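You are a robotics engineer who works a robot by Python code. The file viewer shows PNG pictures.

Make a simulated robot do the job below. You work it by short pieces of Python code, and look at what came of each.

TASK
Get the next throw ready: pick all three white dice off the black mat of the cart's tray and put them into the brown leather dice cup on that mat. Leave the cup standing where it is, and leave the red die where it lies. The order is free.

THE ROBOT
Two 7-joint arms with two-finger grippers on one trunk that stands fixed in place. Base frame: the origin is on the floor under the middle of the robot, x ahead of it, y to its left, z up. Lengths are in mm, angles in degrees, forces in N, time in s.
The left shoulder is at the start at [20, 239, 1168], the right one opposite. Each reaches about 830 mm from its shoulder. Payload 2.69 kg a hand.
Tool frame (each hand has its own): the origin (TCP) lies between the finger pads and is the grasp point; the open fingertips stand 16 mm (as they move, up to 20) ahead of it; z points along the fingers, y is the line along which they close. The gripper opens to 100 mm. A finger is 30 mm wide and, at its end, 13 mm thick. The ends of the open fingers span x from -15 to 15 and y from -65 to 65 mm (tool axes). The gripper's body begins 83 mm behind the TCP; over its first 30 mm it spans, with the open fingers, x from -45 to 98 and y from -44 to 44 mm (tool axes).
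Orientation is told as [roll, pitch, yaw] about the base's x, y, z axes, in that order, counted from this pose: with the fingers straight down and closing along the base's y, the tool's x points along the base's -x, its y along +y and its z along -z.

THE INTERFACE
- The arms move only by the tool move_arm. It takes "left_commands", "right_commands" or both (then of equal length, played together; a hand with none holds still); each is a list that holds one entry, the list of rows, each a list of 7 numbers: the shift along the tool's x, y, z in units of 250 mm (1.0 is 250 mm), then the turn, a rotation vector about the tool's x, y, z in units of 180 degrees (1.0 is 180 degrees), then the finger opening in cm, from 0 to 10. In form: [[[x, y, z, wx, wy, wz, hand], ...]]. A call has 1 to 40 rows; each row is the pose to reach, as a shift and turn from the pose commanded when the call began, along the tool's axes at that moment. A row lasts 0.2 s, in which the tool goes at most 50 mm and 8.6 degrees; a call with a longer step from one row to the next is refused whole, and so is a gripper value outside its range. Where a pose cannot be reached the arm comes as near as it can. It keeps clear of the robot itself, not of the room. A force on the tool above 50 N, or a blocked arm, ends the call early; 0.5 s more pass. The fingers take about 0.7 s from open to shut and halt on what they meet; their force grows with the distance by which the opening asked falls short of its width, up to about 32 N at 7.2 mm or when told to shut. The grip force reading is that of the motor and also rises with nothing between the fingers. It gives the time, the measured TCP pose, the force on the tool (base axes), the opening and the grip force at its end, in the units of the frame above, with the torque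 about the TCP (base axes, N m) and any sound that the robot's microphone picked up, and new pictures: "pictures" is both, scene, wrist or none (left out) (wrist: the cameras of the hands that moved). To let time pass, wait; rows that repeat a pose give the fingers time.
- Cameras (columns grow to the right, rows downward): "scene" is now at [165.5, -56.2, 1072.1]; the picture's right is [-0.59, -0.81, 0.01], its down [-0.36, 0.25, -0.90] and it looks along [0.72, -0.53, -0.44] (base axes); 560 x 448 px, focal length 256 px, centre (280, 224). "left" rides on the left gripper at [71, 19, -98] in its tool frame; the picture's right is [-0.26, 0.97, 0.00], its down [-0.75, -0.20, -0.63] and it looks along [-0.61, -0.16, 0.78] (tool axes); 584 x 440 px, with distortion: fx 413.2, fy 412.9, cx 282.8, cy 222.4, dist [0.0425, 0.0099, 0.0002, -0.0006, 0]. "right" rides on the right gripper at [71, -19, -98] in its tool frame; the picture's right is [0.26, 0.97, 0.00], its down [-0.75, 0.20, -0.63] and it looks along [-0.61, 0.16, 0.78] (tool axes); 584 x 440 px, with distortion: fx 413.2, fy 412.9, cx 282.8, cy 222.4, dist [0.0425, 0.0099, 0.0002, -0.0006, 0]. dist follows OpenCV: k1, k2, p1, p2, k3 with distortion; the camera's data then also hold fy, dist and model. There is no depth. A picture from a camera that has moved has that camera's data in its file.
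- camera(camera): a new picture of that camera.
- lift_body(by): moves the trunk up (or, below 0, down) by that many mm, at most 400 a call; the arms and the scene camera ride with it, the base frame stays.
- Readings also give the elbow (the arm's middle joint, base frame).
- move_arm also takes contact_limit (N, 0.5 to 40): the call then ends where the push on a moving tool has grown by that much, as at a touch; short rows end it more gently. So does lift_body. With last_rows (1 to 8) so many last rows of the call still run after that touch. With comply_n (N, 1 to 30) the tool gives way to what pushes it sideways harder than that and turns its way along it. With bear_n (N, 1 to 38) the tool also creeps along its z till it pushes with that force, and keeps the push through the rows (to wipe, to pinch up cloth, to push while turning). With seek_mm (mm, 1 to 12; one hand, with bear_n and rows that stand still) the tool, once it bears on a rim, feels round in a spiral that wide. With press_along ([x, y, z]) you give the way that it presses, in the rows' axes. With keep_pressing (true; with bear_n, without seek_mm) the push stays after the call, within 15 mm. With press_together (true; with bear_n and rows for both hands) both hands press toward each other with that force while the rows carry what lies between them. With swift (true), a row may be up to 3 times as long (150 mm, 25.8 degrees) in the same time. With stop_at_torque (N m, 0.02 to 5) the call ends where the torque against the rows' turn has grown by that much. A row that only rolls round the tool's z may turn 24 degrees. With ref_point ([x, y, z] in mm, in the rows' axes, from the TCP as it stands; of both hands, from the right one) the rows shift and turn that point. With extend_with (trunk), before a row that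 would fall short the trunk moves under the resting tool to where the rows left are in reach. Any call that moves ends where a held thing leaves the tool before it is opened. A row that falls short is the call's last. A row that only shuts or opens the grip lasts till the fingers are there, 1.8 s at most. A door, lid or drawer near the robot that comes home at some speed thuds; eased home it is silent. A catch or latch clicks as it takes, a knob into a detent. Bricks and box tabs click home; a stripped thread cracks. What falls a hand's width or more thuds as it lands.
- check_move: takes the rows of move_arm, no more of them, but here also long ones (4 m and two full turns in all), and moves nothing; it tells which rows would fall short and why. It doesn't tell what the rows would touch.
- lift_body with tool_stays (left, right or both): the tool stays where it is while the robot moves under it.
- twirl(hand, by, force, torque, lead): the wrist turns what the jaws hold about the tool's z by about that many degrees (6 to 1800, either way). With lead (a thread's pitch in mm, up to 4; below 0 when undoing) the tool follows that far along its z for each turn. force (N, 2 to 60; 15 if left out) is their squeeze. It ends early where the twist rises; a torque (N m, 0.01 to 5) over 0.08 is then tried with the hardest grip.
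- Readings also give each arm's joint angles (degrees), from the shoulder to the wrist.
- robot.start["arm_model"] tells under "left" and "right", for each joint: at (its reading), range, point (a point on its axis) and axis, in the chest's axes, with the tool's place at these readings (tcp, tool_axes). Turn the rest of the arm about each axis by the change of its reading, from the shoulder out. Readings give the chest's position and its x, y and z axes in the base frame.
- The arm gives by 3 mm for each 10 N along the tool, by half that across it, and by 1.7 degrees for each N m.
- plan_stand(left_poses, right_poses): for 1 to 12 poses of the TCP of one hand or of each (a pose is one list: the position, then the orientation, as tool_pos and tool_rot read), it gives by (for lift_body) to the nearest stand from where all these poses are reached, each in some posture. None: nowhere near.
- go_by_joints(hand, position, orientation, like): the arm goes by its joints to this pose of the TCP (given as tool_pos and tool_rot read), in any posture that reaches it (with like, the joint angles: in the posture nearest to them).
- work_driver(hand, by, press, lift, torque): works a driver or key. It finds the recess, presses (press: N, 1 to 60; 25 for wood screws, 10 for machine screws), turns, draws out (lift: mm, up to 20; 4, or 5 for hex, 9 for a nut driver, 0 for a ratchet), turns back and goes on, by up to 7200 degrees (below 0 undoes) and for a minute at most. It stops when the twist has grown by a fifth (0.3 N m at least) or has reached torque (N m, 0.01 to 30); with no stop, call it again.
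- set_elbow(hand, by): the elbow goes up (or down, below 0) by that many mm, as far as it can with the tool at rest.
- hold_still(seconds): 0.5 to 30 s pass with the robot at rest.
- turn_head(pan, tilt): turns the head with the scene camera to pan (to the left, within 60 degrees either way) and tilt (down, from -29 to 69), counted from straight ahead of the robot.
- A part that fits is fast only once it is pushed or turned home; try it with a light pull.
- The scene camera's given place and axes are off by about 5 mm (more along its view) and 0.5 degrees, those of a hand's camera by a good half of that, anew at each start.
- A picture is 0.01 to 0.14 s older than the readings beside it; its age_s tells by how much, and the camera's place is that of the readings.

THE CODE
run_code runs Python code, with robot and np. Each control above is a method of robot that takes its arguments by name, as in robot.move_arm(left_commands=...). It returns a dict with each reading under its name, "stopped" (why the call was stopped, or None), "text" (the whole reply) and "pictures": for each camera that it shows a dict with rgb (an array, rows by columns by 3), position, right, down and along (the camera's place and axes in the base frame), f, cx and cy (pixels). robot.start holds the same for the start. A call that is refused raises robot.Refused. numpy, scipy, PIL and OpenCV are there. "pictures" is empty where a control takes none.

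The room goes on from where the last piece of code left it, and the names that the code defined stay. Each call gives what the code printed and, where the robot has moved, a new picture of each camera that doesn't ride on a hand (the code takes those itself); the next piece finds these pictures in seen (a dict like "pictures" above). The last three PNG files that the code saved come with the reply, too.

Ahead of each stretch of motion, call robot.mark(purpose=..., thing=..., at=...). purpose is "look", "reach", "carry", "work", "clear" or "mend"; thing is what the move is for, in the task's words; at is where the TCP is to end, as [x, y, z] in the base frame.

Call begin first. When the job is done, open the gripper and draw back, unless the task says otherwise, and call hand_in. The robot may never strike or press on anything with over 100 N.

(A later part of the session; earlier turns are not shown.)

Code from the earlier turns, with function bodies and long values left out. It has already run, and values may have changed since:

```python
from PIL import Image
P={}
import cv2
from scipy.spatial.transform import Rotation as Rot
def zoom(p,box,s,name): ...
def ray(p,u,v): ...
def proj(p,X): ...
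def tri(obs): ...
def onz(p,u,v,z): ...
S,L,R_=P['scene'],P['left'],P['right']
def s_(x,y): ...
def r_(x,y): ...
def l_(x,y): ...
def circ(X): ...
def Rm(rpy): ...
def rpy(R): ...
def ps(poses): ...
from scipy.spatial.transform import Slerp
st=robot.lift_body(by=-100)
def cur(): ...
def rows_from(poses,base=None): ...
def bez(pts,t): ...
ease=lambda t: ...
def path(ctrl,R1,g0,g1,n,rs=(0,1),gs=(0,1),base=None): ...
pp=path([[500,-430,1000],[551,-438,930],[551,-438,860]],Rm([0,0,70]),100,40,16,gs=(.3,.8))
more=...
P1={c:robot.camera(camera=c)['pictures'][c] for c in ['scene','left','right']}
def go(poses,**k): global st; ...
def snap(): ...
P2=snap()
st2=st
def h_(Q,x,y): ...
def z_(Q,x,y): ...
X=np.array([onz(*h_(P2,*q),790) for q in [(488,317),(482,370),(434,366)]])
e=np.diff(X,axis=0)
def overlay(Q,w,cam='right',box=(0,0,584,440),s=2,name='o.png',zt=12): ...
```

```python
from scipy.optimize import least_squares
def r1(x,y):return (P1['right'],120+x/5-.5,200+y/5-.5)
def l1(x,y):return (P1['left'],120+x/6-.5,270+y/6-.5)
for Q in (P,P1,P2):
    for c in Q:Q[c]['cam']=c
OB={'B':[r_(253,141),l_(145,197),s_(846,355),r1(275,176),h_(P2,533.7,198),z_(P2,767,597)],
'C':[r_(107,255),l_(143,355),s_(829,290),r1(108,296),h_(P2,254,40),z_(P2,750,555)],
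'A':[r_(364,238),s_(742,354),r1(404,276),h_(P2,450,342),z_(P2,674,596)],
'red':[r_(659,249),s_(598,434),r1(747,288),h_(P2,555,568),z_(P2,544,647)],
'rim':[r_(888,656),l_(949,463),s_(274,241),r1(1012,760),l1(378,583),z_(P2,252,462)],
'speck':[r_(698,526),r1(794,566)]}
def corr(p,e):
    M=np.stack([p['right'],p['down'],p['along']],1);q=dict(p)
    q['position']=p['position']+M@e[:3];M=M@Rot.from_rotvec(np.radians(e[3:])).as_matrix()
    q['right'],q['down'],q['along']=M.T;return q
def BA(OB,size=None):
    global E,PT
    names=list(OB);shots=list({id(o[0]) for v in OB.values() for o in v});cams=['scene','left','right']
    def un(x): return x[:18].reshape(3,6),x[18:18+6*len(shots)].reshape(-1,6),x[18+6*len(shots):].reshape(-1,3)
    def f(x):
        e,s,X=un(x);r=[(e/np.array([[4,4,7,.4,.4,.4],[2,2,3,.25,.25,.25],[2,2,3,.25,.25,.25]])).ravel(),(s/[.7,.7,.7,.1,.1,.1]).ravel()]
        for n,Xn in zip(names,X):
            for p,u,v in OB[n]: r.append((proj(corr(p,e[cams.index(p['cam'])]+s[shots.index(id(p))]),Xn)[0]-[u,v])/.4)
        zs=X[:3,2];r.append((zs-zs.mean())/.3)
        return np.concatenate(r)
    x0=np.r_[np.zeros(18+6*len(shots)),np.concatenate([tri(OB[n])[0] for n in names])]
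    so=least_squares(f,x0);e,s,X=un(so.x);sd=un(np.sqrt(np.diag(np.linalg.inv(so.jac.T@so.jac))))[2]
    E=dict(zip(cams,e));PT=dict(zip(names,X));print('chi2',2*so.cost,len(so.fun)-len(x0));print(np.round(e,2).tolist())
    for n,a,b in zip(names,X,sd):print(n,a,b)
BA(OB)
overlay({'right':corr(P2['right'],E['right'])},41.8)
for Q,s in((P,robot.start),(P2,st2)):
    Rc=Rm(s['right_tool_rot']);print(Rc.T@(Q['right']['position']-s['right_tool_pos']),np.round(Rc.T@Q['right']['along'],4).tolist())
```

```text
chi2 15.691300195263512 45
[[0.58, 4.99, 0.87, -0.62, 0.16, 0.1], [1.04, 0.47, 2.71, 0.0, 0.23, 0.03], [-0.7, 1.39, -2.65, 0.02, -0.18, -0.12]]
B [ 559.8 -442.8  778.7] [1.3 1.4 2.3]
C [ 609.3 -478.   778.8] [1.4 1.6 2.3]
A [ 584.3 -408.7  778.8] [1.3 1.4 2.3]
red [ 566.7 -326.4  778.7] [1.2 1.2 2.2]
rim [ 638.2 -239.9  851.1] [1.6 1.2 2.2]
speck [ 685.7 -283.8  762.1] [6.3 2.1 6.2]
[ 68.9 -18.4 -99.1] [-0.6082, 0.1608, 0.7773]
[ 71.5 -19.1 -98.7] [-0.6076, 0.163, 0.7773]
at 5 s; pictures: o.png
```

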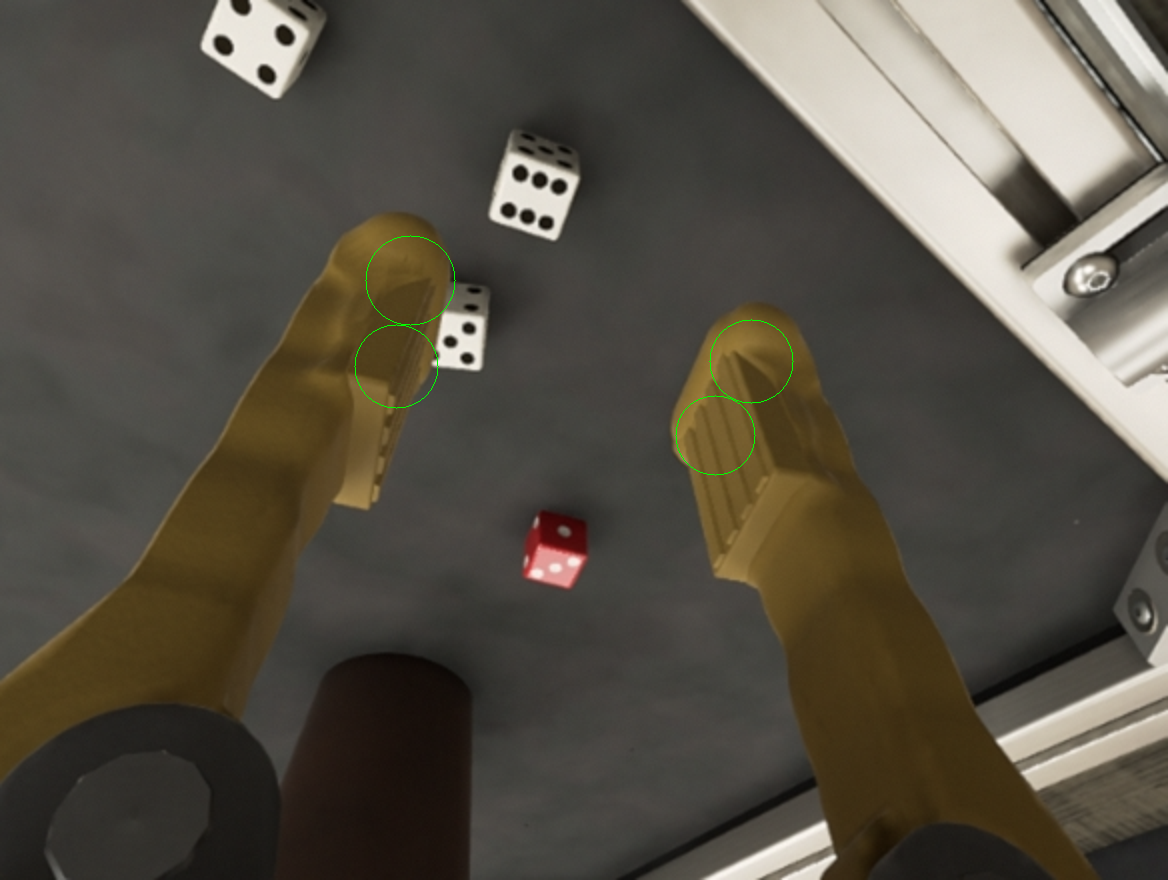

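```python
robot.mark(purpose='reach',thing='first white die',at=[559.5,-443,783])
RB=Rm([0,0,66.5])
go(path([[559.5,-443,825],[559.5,-443,794]],RB,42,42,5))
go([([559.5,-443,z],RB,42) for z in (790,786,783)],contact_limit=4)
P3=snap()
```

```text
stopped
 None
 tool_pos: [557.8, -443.5, 795.4]
 tool_rot: [0.1, 0.0, 66.6]
 ft_force: [0.5, 0.0, 0.0]
 grip_width: 41.8
 gripper_force: 0.1
 joint angles: [114.7, 16.6, -14.2, 62.0, 8.4, -51.2, -92.6]
 elbow: [308.6, -336.7, 1169.0]
['clock: 7.6', "right joints allow a turn about the tool's z of: [280.0, -100.0]", 'trunk travel left (down, up): [-294.0, 396.0]', 'chest position: [17.3, 0.5, 1067.4]', 'chest axes: [[0.9998, 0.0001, -0.0173], [-0.0001, 1.0, 0.0001], [0.0173, -0.0001, 0.9998]]', 'head pan, tilt: [-36.2, 25.4]']
stopped
 None
 tool_pos: [560.0, -441.9, 783.0]
 tool_rot: [0.1, 0.0, 66.6]
 ft_force: [-0.4, -0.3, 0.3]
 grip_width: 41.8
 gripper_force: 0.1
 joint angles: [112.7, 16.8, -13.6, 60.4, 8.5, -50.8, -92.5]
 elbow: [315.1, -335.9, 1159.0]
['clock: 8.7', "right joints allow a turn about the tool's z of: [280.0, -100.0]", 'trunk travel left (down, up): [-294.0, 396.0]', 'chest position: [17.3, 0.5, 1067.4]', 'chest axes: [[0.9998, 0.0001, -0.0173], [-0.0001, 1.0, 0.0], [0.0173, 0.0, 0.9998]]', 'head pan, tilt: [-36.2, 25.4]']
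at 9 s; pictures: scene, r.png, s.png
```

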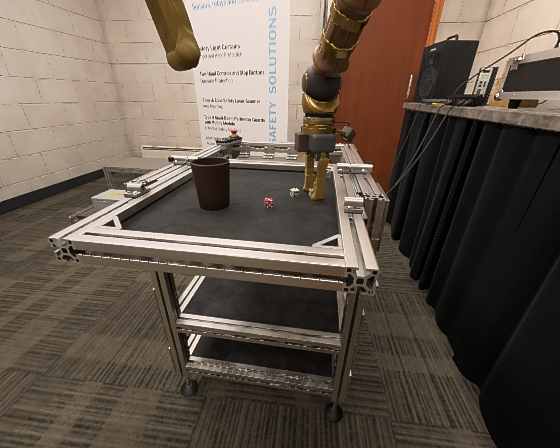

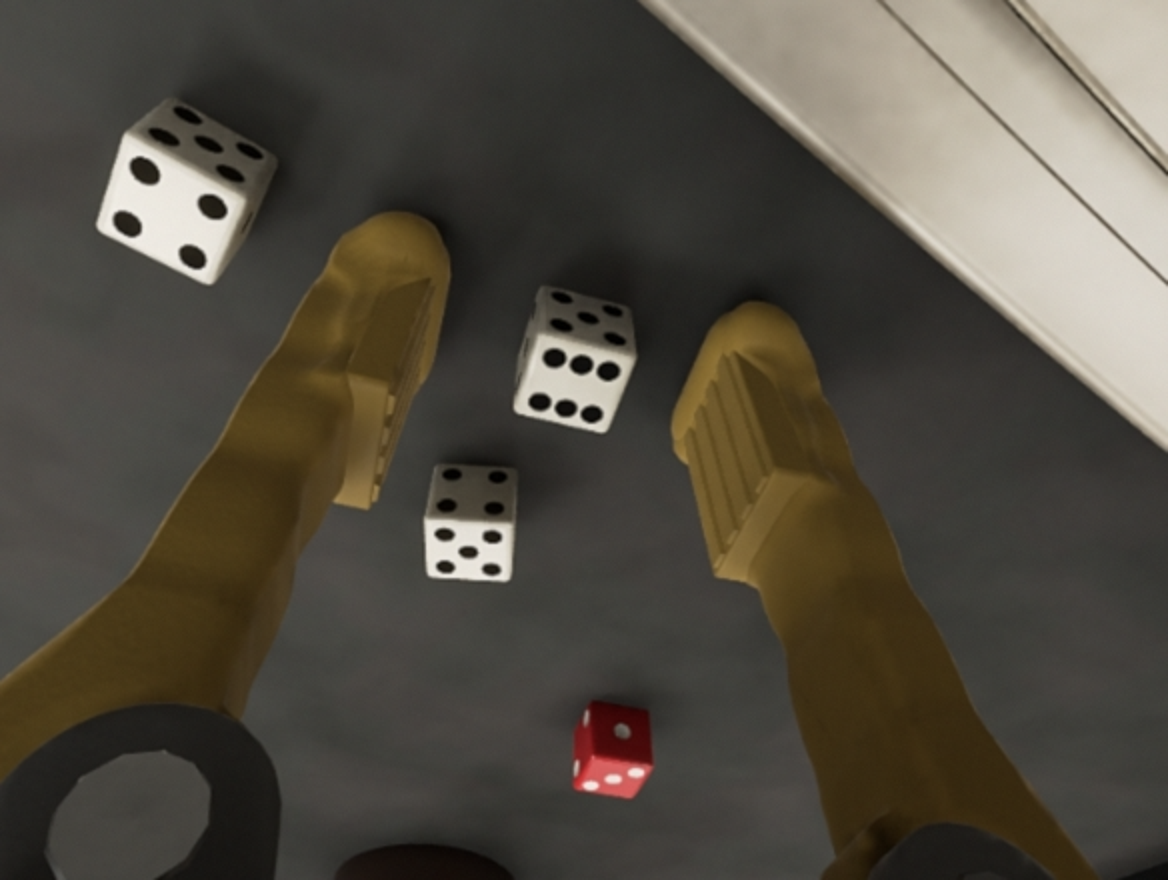

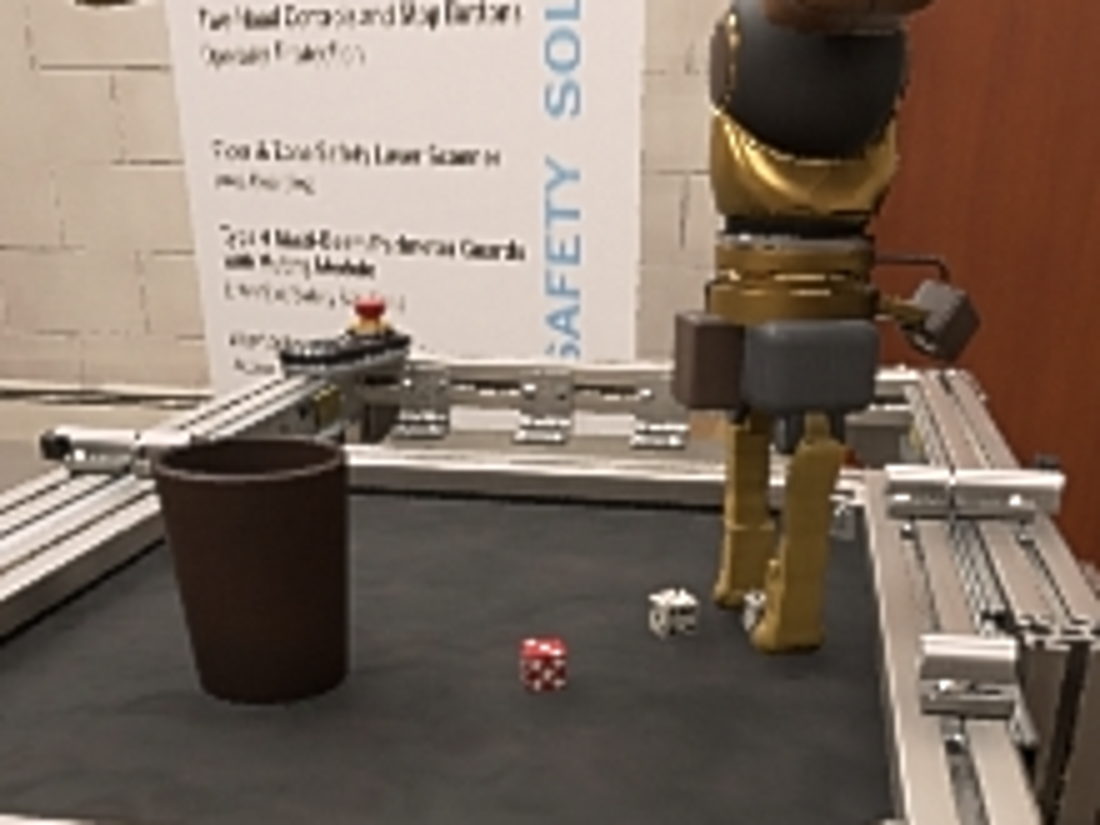

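```python
for c in P3:P3[c]['cam']=c
OB['B'].append(h_(P3,574,387));OB['C'].append(h_(P3,169.5,215.5));OB['A'].append(h_(P3,468.5,552));OB['red'].append(h_(P3,613,779))
BA(OB)
def hc(Q,x,y):return (corr(Q['right'],E['right']),x/2-.5,y/2-.5)
zt=PT['B'][2]
for n,c in {'C':[(145,171),(213,206),(193,257),(127,224)],'A':[(445,534),(492,537),(491,569),(445,567)],'B':[(554,358),(609,371),(591,414),(540,402)],'Bedge':[(531,328),(639,353),(606,435),(511,412)]}.items():
    X=np.array([onz(*hc(P3,*q),zt) for q in c]);e=np.roll(X,-1,0)-X
    print(n,X.mean(0),np.linalg.norm(e,axis=1),np.degrees(np.arctan2(e[:,1],e[:,0]))%90)
zr=PT['rim'][2]
lc=corr(P1['left'],E['left'])
for c in ([(158,562),(360,459),(601,605),(400,710)],[(182,565),(362,478),(577,603),(398,695)]):print(circ(np.array([onz(lc,*l1(*q)[1:],zr) for q in c])))
print('base',circ(np.array([onz(lc,*l1(*q)[1:],zt-16) for q in [(322,130),(370,90),(450,76),(540,97),(600,142),(616,185)]])))
zoom(P3['scene'],(280,160,340,210),16,'s.png')
```

```text
chi2 16.921700645766204 53
[[0.51, 5.04, 0.69, -0.62, 0.15, 0.12], [1.13, 0.46, 2.7, -0.0, 0.24, 0.02], [-0.6, 1.19, -3.07, -0.0, -0.19, -0.14]]
B [ 560.1 -443.   778.4] [1.2 1.3 2.1]
C [ 609.7 -478.3  778.5] [1.3 1.4 2.1]
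A [ 584.7 -408.8  778.4] [1.2 1.3 2.1]
red [ 567.  -326.3  778.5] [1.1 1.2 2. ]
rim [ 638.4 -239.8  851. ] [1.5 1.1 2.1]
speck [ 686.1 -283.8  761.9] [6.2 2.1 6.1]
C [ 609.9 -478.2  778.4] [8.6 8.8 8.7 8.6] [49.8 48.8 48.9 48.3]
A [ 584.9 -409.   778.4] [8.5 8.5 8.6 8.8] [76.5 77.2 78.  76.4]
B [ 560.5 -443.   778.4] [8.8 8.7 8.5 8.6] [66.  64.1 65.4 66.1]
Bedge [ 560.7 -443.6  778.4] [16.8 16.5 16.  15.9] [66.7 65.7 64.7 68.5]
(array([ 640.8, -240.5]), np.float64(38.045517255359854))
(array([ 640.8, -240.6]), np.float64(33.424998712261))
base (array([ 637.3, -238.9]), np.float64(30.131764396195))
at 9 s; pictures: s.png
```

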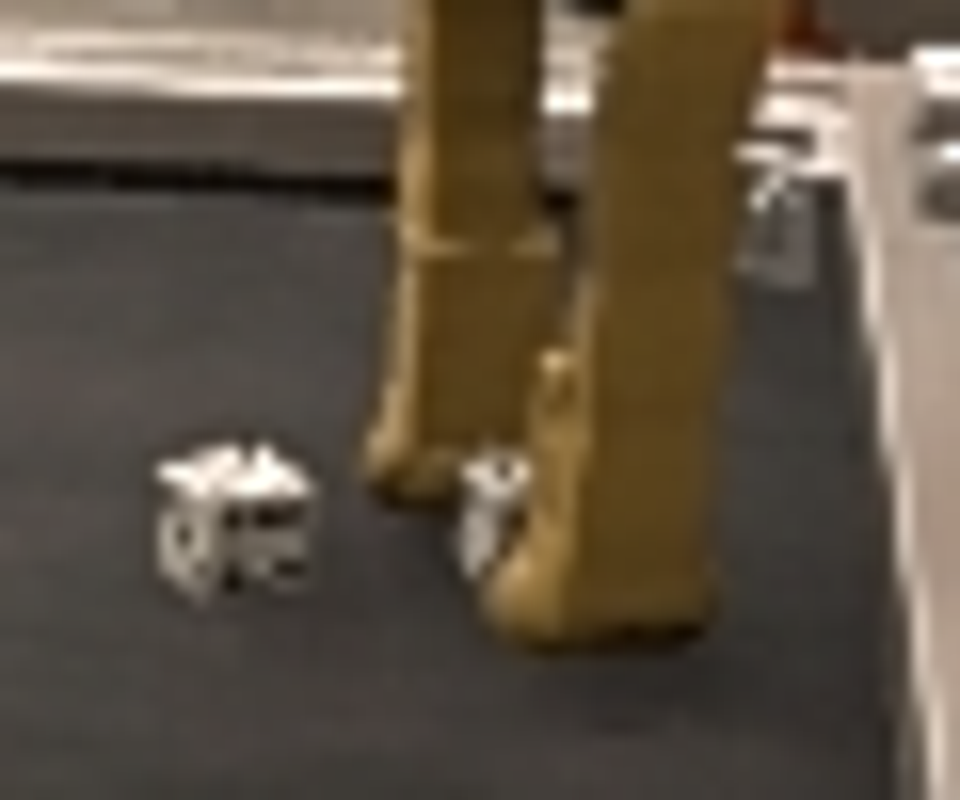

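```python
p0,Rc=cur()
go([(p0,Rc,6)])
RC=Rm([0,-10,0])
cup=np.array([639.,-240,851])
hov=cup-RC[:,2]*42
pp=path([p0+[0,0,90],[565,-430,925],[615,-280,925],hov-RC[:,2]*25,hov],RC,6,6,16,rs=(.12,.95))
print(hov,robot.check_move(right_commands=[rows_from(pp+[(cup+RC[:,2]*10,RC,6)])])['text'])
for q in pp:print(q[0],rpy(q[1]))
P4=snap()
```

```text
stopped
 None
 tool_pos: [559.1, -442.4, 781.7]
 tool_rot: [-0.2, 0.1, 66.6]
 ft_force: [0.1, 0.2, -1.0]
 grip_width: 16.2
 gripper_force: 27.8
 joint angles: [113.0, 16.7, -13.7, 61.3, 8.5, -49.9, -92.5]
 elbow: [314.5, -338.0, 1160.0]
['clock: 9.5', "right joints allow a turn about the tool's z of: [280.0, -100.0]", 'trunk travel left (down, up): [-294.0, 396.0]', 'chest position: [17.3, 0.5, 1067.4]', 'chest axes: [[0.9998, 0.0001, -0.0174], [-0.0001, 1.0, 0.0001], [0.0174, -0.0001, 0.9998]]', 'head pan, tilt: [-36.2, 25.4]']
[ 631.7 -240.   892.4] every row is in reach
[ 559.2 -442.4  786.8] [-0.2  0.1 66.6]
[ 559.4 -442.   800.6] [-0.2  0.1 66.6]
[ 560.1 -440.3  820.4] [-0.3 -0.1 65.4]
[ 562.  -435.4  843.1] [-0.6 -0.5 62.2]
[ 565.8 -424.8  865.6] [-0.9 -1.2 57.5]
[ 572.1 -406.6  885.3] [-1.2 -2.1 51.7]
[ 581.  -380.8  900.4] [-1.5 -3.1 44.9]
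[ 591.5 -349.7  910.1] [-1.6 -4.3 37.6]
[ 602.4 -317.5  914.8] [-1.6 -5.5 30.1]
[ 612.3 -288.5  915.1] [-1.4 -6.7 22.8]
[ 620.1 -266.1  912.4] [-1.1 -7.7 15.9]
[ 625.5 -251.6  907.7] [-0.8 -8.6  9.8]
[ 628.8 -243.8  902.4] [-0.4 -9.3  4.9]
[ 630.6 -240.8  897.4] [-0.1 -9.8  1.6]
[ 631.5 -240.1  893.7] [ -0. -10.   0.]
[ 631.7 -240.   892.4] [ -0. -10.   0.]
at 10 s; pictures: scene, r.png, s.png
```

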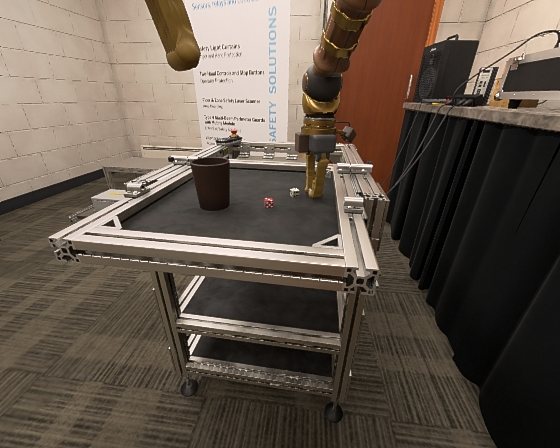

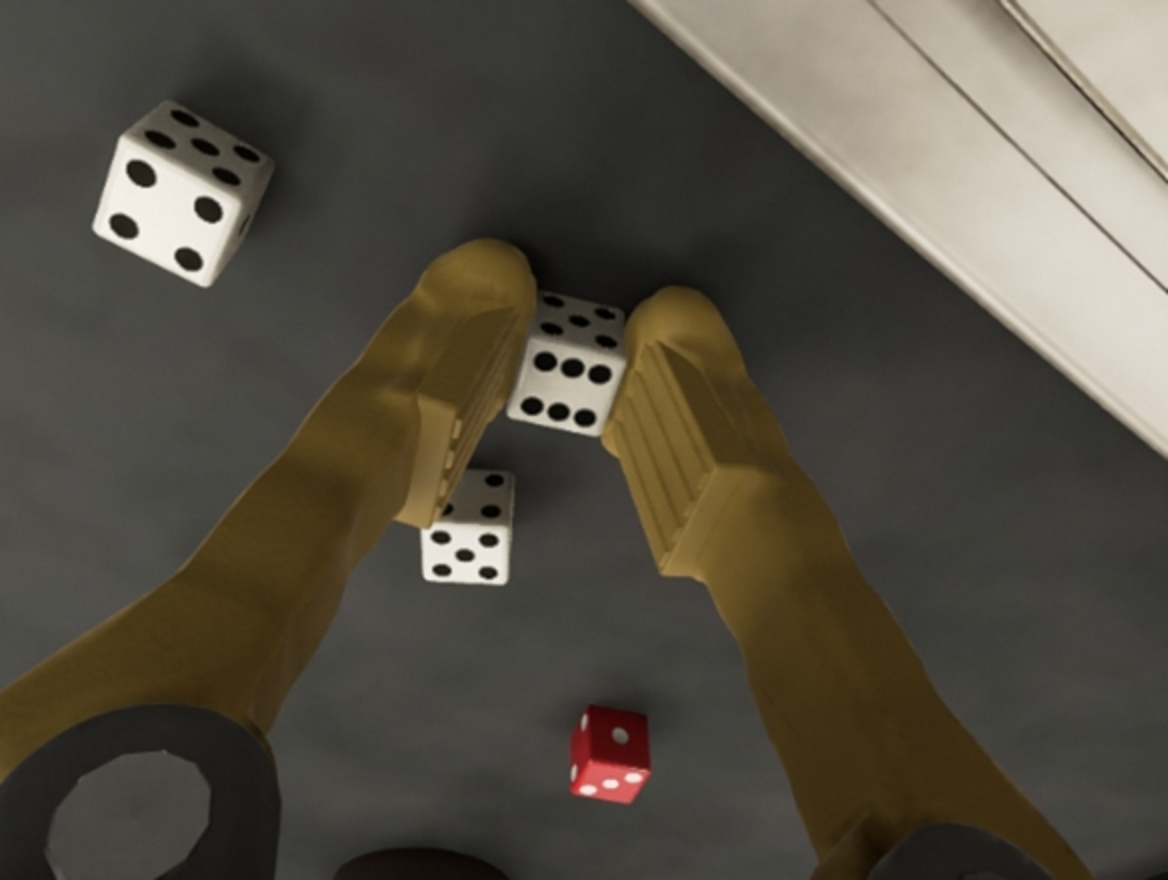

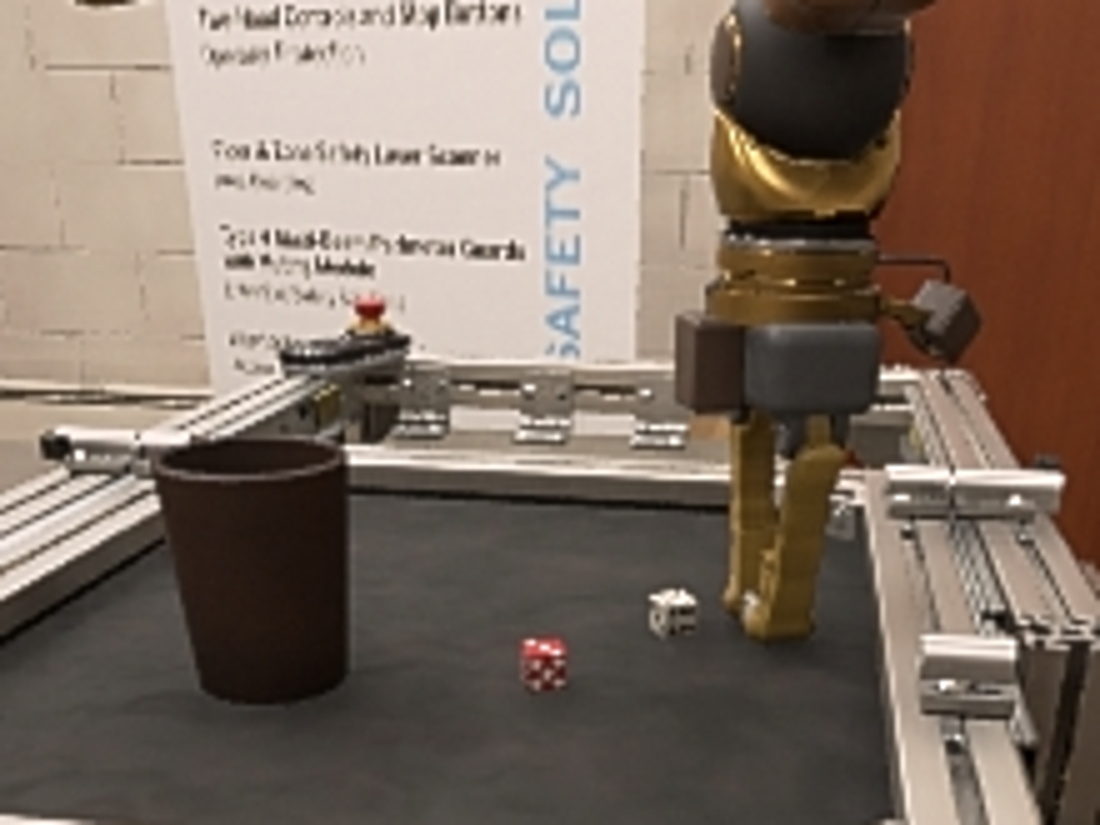

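```python
robot.mark(purpose='carry',thing='first white die',at=[639,-240,846])
go(pp)
P5=snap();st5=st
zoom(P5['left'],(100,260,280,440),6,'l.png');zoom(P5['scene'],(160,80,260,220),8,'s.png')
```

```text
stopped
 None
 tool_pos: [631.7, -239.9, 893.7]
 tool_rot: [0.0, -10.1, -0.1]
 ft_force: [-0.6, -0.5, 0.2]
 grip_width: 16.2
 gripper_force: 27.3
 joint angles: [122.4, -11.5, -20.5, 64.0, 29.7, -52.7, -16.1]
 elbow: [301.3, -185.4, 1214.9]
['clock: 13.1', "right joints allow a turn about the tool's z of: [50.0, -190.0]", 'trunk travel left (down, up): [-294.0, 396.0]', 'chest position: [17.4, 0.5, 1067.9]', 'chest axes: [[0.9998, 0.0, -0.0174], [0.0, 1.0, 0.0001], [0.0174, -0.0001, 0.9998]]', 'head pan, tilt: [-36.2, 25.4]']
at 13 s; pictures: scene, r.png, l.png, s.png
```

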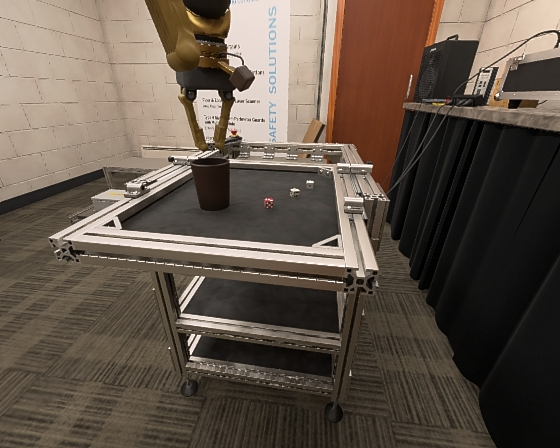

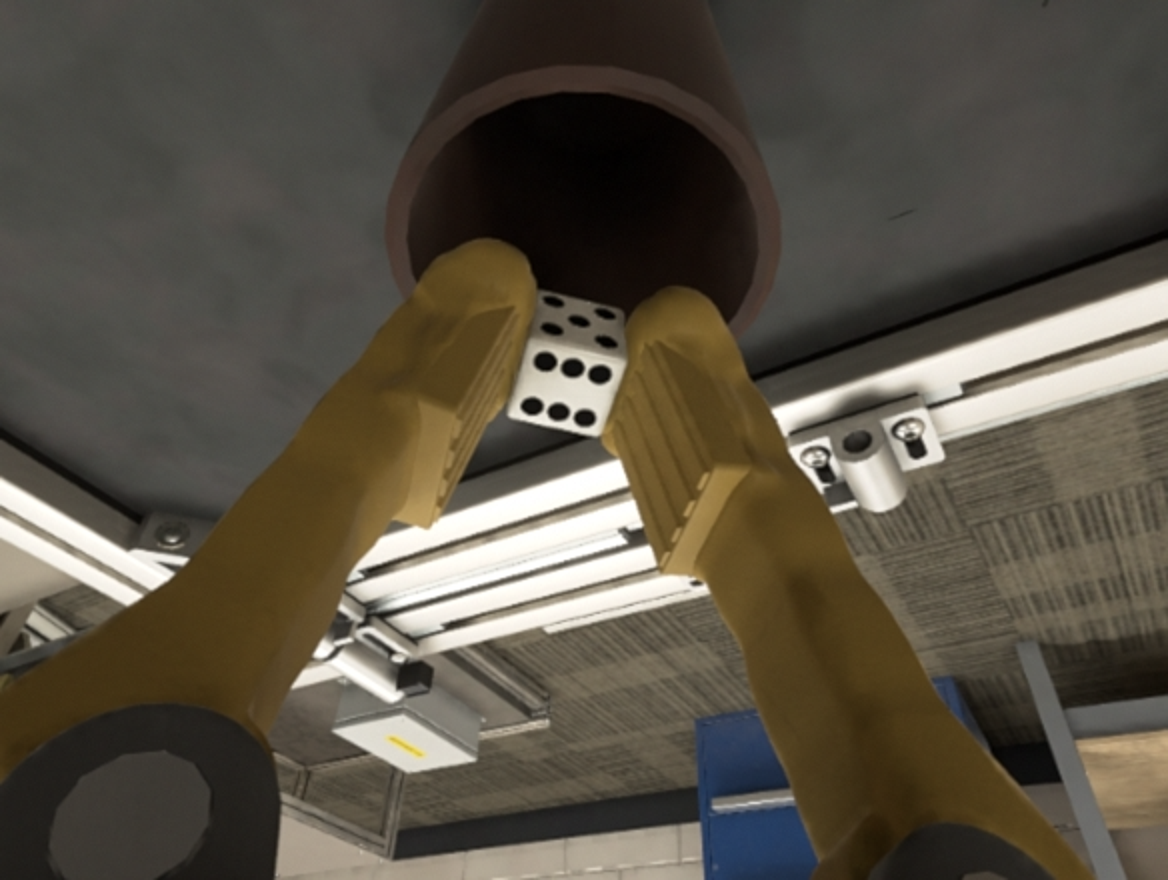

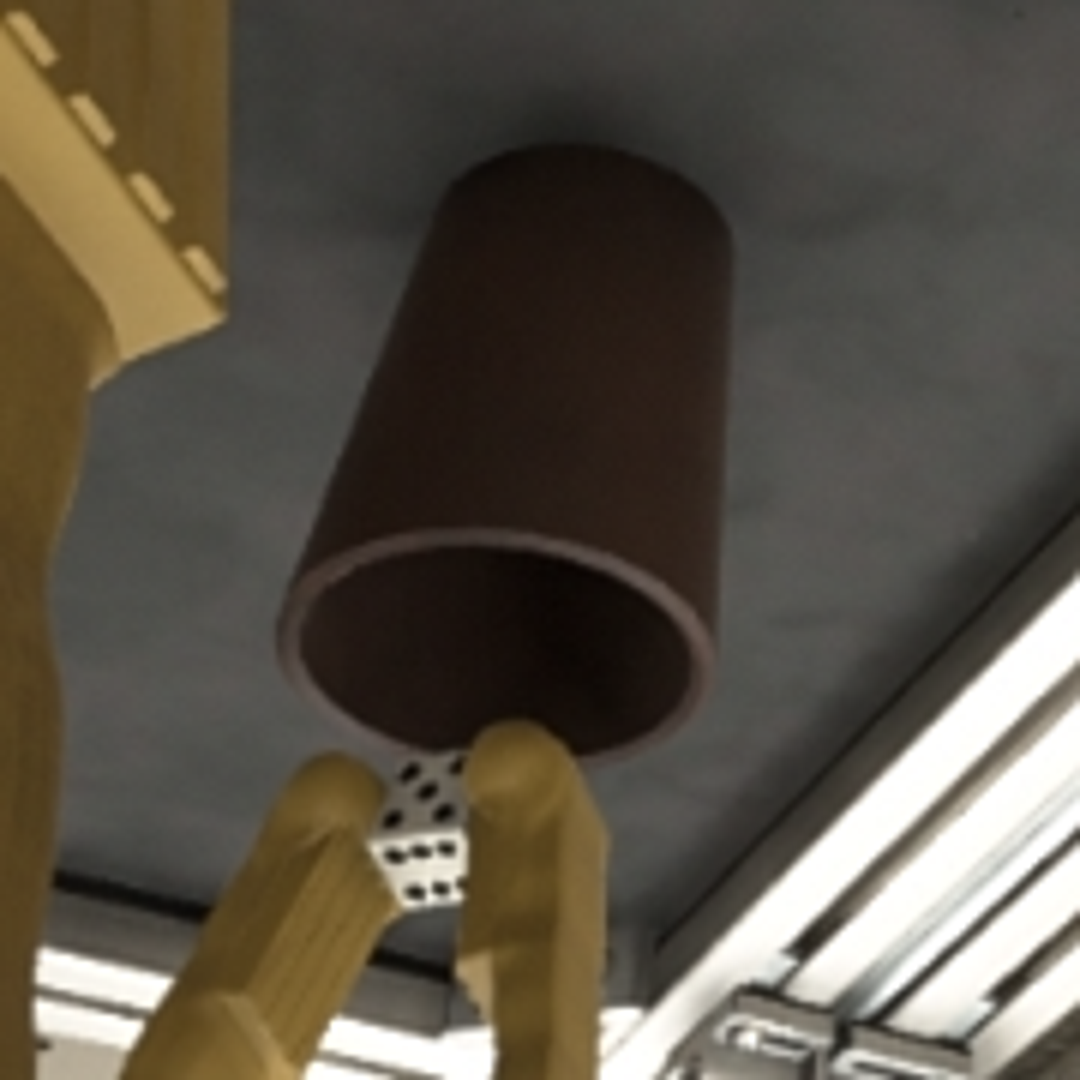

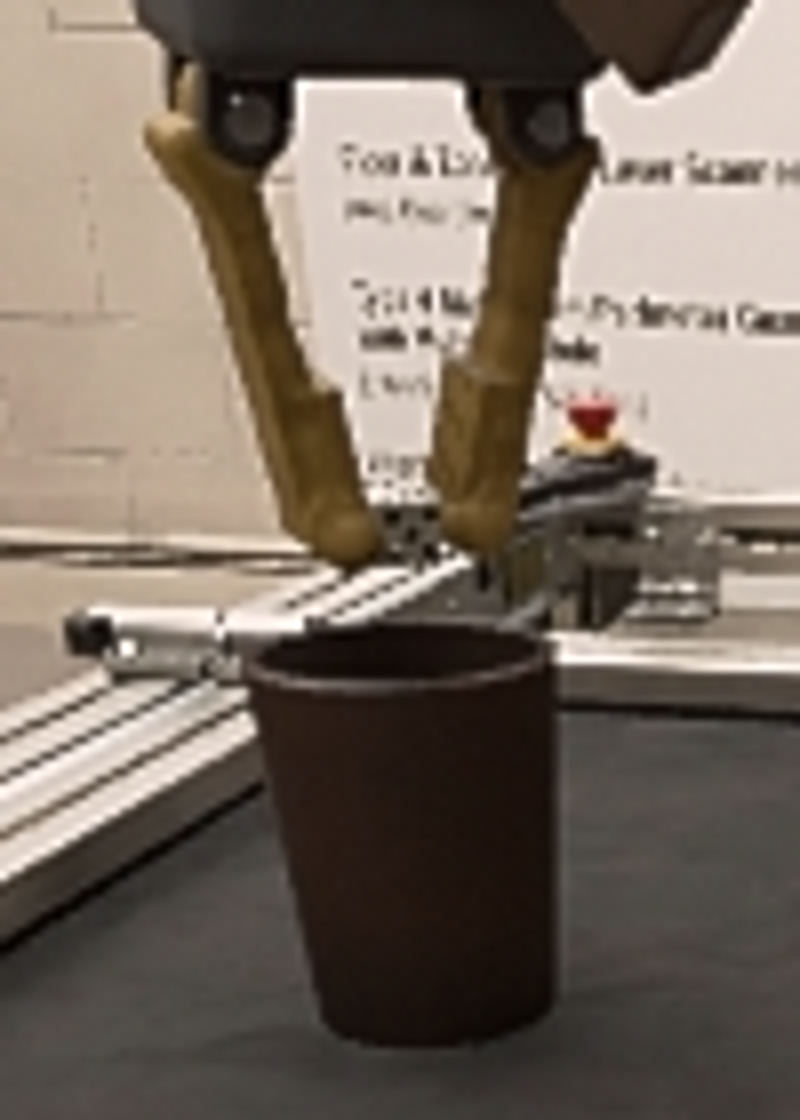

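```python
p0,Rc=cur()
def onx(p,u,v,x):
    o,d=ray(p,u,v);o=Rc.T@(o-p0);d=Rc.T@d;return o+d*(x-o[0])/d[0]
for q in [(445,252),(422,278),(415,292),(385,325),(355,365),(325,395),(270,470),(735,340),(748,378),(785,440),(815,495)]: print(q,onx(*hc(P5,*q),10))
outer=[(386,225),(400,165),(440,112),(500,77),(580,65),(660,80),(725,120),(765,170),(781,235),(770,290),(400,290)]
inner=[(407,230),(420,180),(455,135),(510,103),(580,92),(650,105),(710,142),(745,185),(759,240),(750,290)]
for z in (848,851,854):print(z,circ(np.array([onz(*hc(P5,*q),z) for q in outer])),circ(np.array([onz(*hc(P5,*q),z) for q in inner])))
lc=corr(P5['left'],E['left'])
def l5(x,y):return (lc,100+x/6-.5,260+y/6-.5)
for z in (848,851,854):print(z,circ(np.array([onz(*l5(*q),z) for q in [(299,640),(330,590),(400,555),(480,546),(570,562),(660,612),(694,675),(660,730),(360,722)]])))
d=tri([hc(P5,566,390),l5(430,870)]);print(d,Rc.T@(d[0]-p0))
d=tri([hc(P5,579,321),l5(427,792)]);print(d,Rc.T@(d[0]-p0))
```

```text
(445, 252) [ 10.  -24.4  19. ]
(422, 278) [ 10.  -26.7   9.3]
(415, 292) [ 10.  -27.1   4.9]
(385, 325) [ 10.  -29.6  -5.4]
(355, 365) [ 10.  -31.4 -15.8]
(325, 395) [ 10.  -33.4 -22.8]
(270, 470) [ 10.  -35.8 -36.9]
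(735, 340) [10.  23.5 13.3]
(748, 378) [10.  23.8  2.6]
(785, 440) [ 10.   26.8 -11.4]
(815, 495) [ 10.   28.6 -22.2]
848 (array([ 638.8, -239.4]), np.float64(37.66058606397135)) (array([ 639.4, -239.2]), np.float64(33.818284860789255))
851 (array([ 636.7, -239.8]), np.float64(36.809444447398114)) (array([ 637.2, -239.7]), np.float64(33.053980513610426))
854 (array([ 634.5, -240.3]), np.float64(35.958302830813516)) (array([ 635. , -240.2]), np.float64(32.289676166413145))
848 (array([ 648.4, -245. ]), np.float64(33.939710635042225))
851 (array([ 644.1, -242.5]), np.float64(33.524945564558195))
854 (array([ 639.7, -240.1]), np.float64(33.110180494077625))
(array([ 632.3, -241.5,  892.4]), [array([1. , 5.3]), array([-0.8, -1.7])]) [-0.3 -1.6  1.4]
(array([ 626. , -241.4,  883.1]), [array([1.2, 4.9]), array([-0.9, -1.4])]) [ 7.5 -1.5  9.4]
at 13 s; pictures: none, as the robot has not moved
```

```python
cup=np.array([637.3,-238.7,851]);rel=cup-RC[:,2]*4
robot.mark(purpose='carry',thing='first white die',at=rel.tolist())
go(path([rel],RC,6,6,5))
P6=snap();zoom(P6['left'],(100,260,280,440),6,'l.png');zoom(P6['scene'],(160,80,260,220),8,'s.png')
```

```text
stopped
 None
 tool_pos: [635.9, -238.6, 855.0]
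 tool_rot: [0.0, -10.1, -0.1]
 ft_force: [-0.1, 0.5, -0.1]
 grip_width: 16.2
 gripper_force: 28.1
 joint angles: [117.8, -10.9, -19.9, 62.1, 29.7, -49.6, -15.8]
 elbow: [314.7, -189.2, 1193.4]
['clock: 14.7', "right joints allow a turn about the tool's z of: [50.0, -180.0]", 'trunk travel left (down, up): [-294.0, 396.0]', 'chest position: [17.4, 0.5, 1067.9]', 'chest axes: [[0.9998, 0.0, -0.0174], [0.0, 1.0, 0.0], [0.0174, 0.0, 0.9998]]', 'head pan, tilt: [-36.2, 25.4]']
at 15 s; pictures: scene, r.png, l.png, s.png
```

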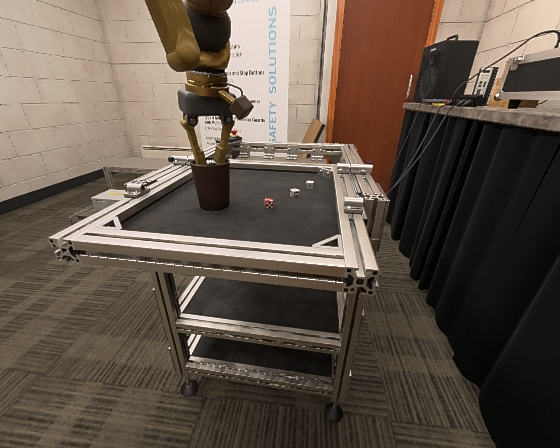

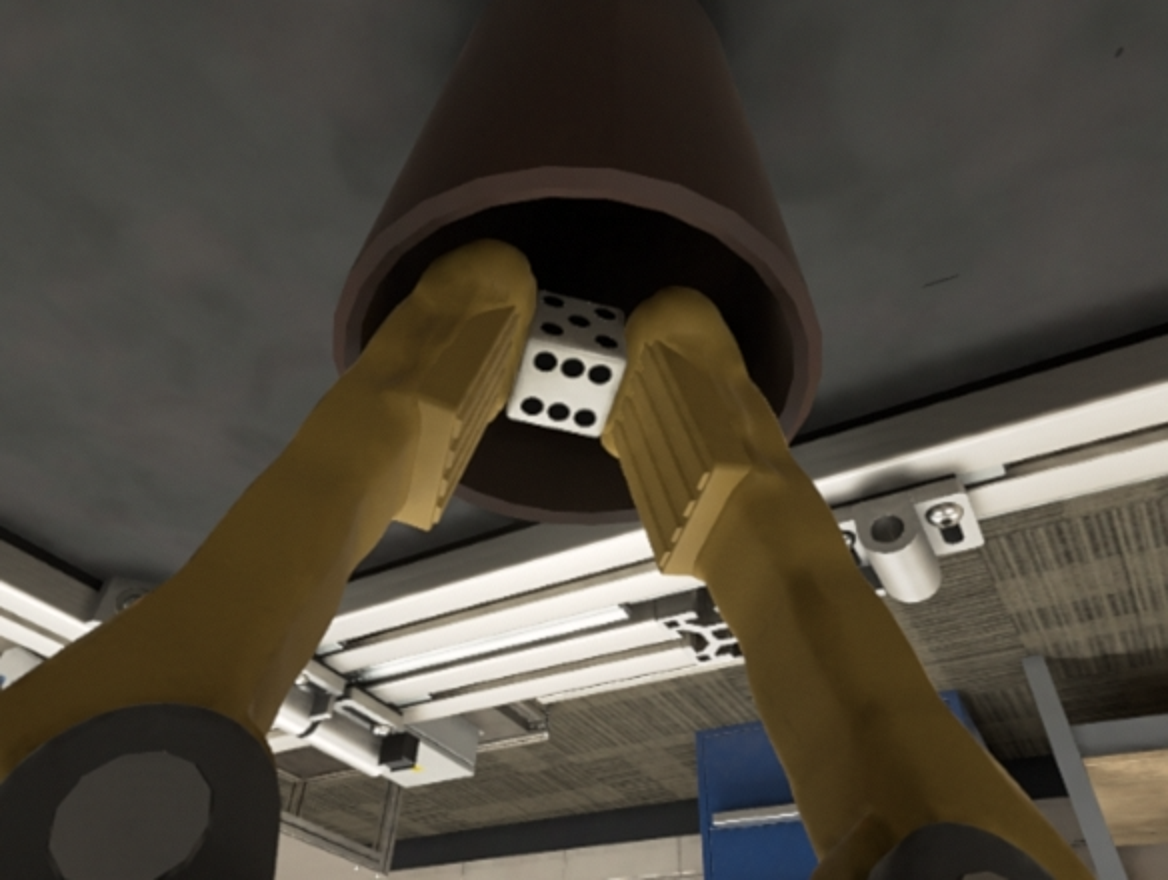

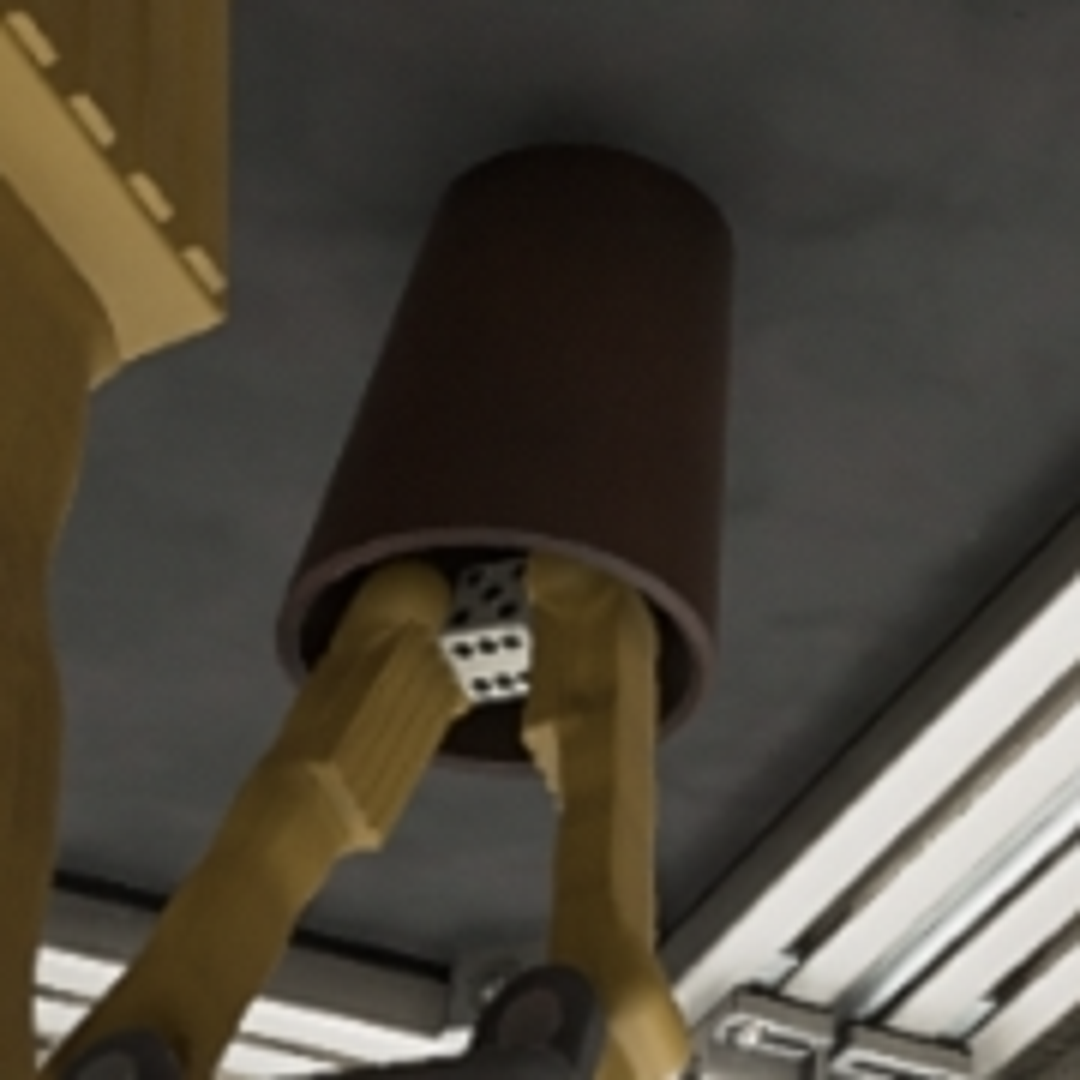

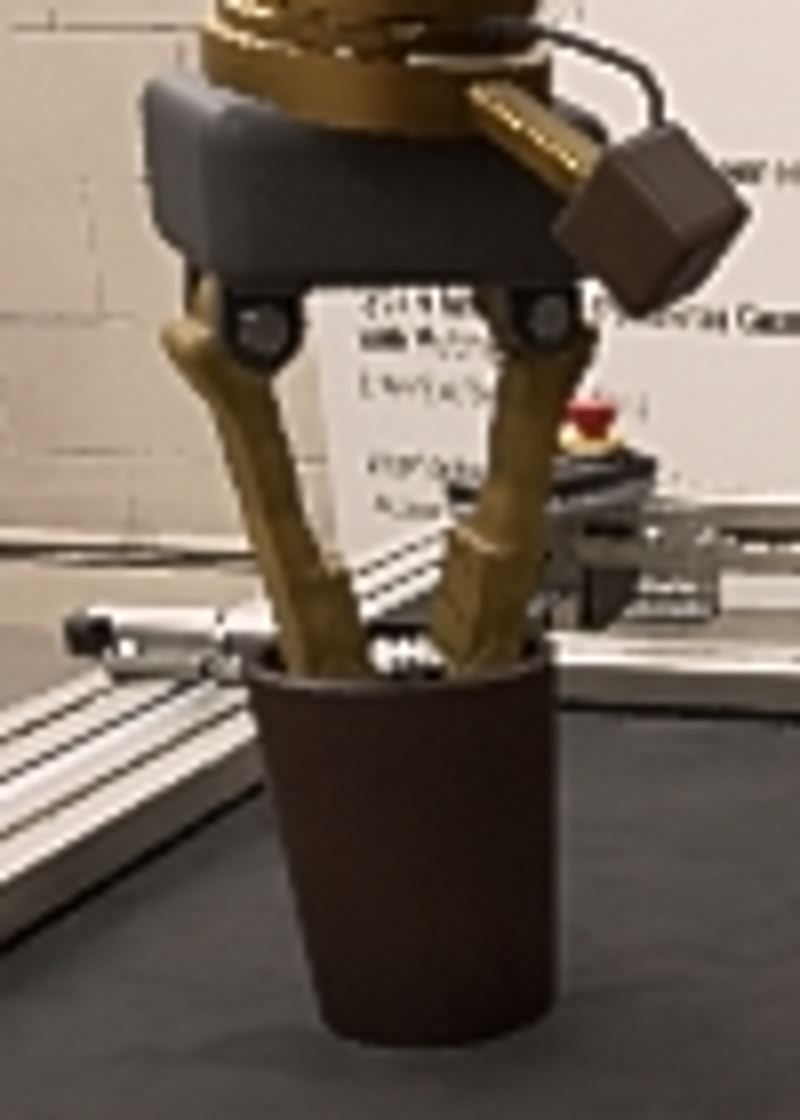

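```python
robot.mark(purpose='clear',thing='first white die',at=(rel-RC[:,2]*45).tolist())
p0,Rc=cur();go([(p0,Rc,21.5)])
P7=snap();zoom(P7['left'],(100,260,280,440),4,'l.png')
RA=Rm([0,-6,-13]);A=np.array([584.5,-408,770.4]);gA=A-RA[:,2]*12.5+[0,0,.8]
p0,Rc=cur()
pp=path([p0-RC[:,2]*60,[625,-240,935],[585,-390,930],gA+[0,0,100],gA+[0,0,30]],RA,21.5,42,14,rs=(.25,.85),gs=(.4,.7))
for q in pp:print(q[0],rpy(q[1]),round(q[2]))
print(gA,robot.check_move(right_commands=[rows_from(pp+[(gA,RA,42)])])['text'])
```

```text
stopped
 None
 tool_pos: [636.3, -238.3, 854.8]
 tool_rot: [-0.1, -10.0, 0.0]
 ft_force: [-0.6, 0.8, -0.2]
 grip_width: 21.5
 gripper_force: 0.1
 joint angles: [117.6, -10.9, -20.0, 61.7, 29.5, -49.9, -15.6]
 elbow: [315.8, -188.0, 1190.2]
['clock: 15.3', "right joints allow a turn about the tool's z of: [50.0, -180.0]", 'trunk travel left (down, up): [-294.0, 396.0]', 'chest position: [17.3, 0.5, 1067.9]', 'chest axes: [[0.9998, 0.0, -0.0174], [0.0, 1.0, 0.0], [0.0174, 0.0, 0.9998]]', 'head pan, tilt: [-36.2, 25.4]']
[ 635.6 -238.3  859. ] [ -0.1 -10.    0. ] 22
[ 633.6 -238.6  870. ] [ -0.1 -10.    0. ] 22
[ 630.8 -240.6  884.6] [ -0.1 -10.    0. ] 22
[ 626.8 -247.3  899.2] [ -0.1 -10.   -0.1] 22
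[ 621.2 -262.4  910.7] [-0.1 -9.7 -1.1] 22
[ 613.8 -286.8  916.8] [-0.  -9.2 -2.8] 23
[ 605.2 -318.   915.8] [ 0.  -8.5 -4.9] 28
[ 596.8 -350.1  907.4] [ 0.1 -7.8 -7.2] 33
[ 590.2 -376.8  892.3] [ 0.1 -7.1 -9.4] 38
[ 586.  -394.6  872.6] [  0.   -6.5 -11.3] 42
[ 584.  -403.7  851.4] [  0.   -6.1 -12.6] 42
[ 583.3 -407.   832.3] [  0.  -6. -13.] 42
[ 583.2 -407.7  818.7] [  0.  -6. -13.] 42
[ 583.2 -407.7  813.6] [  0.  -6. -13.] 42
[ 583.2 -407.7  783.6] every row is in reach
at 16 s; pictures: scene, r.png, s.png, l.png
```

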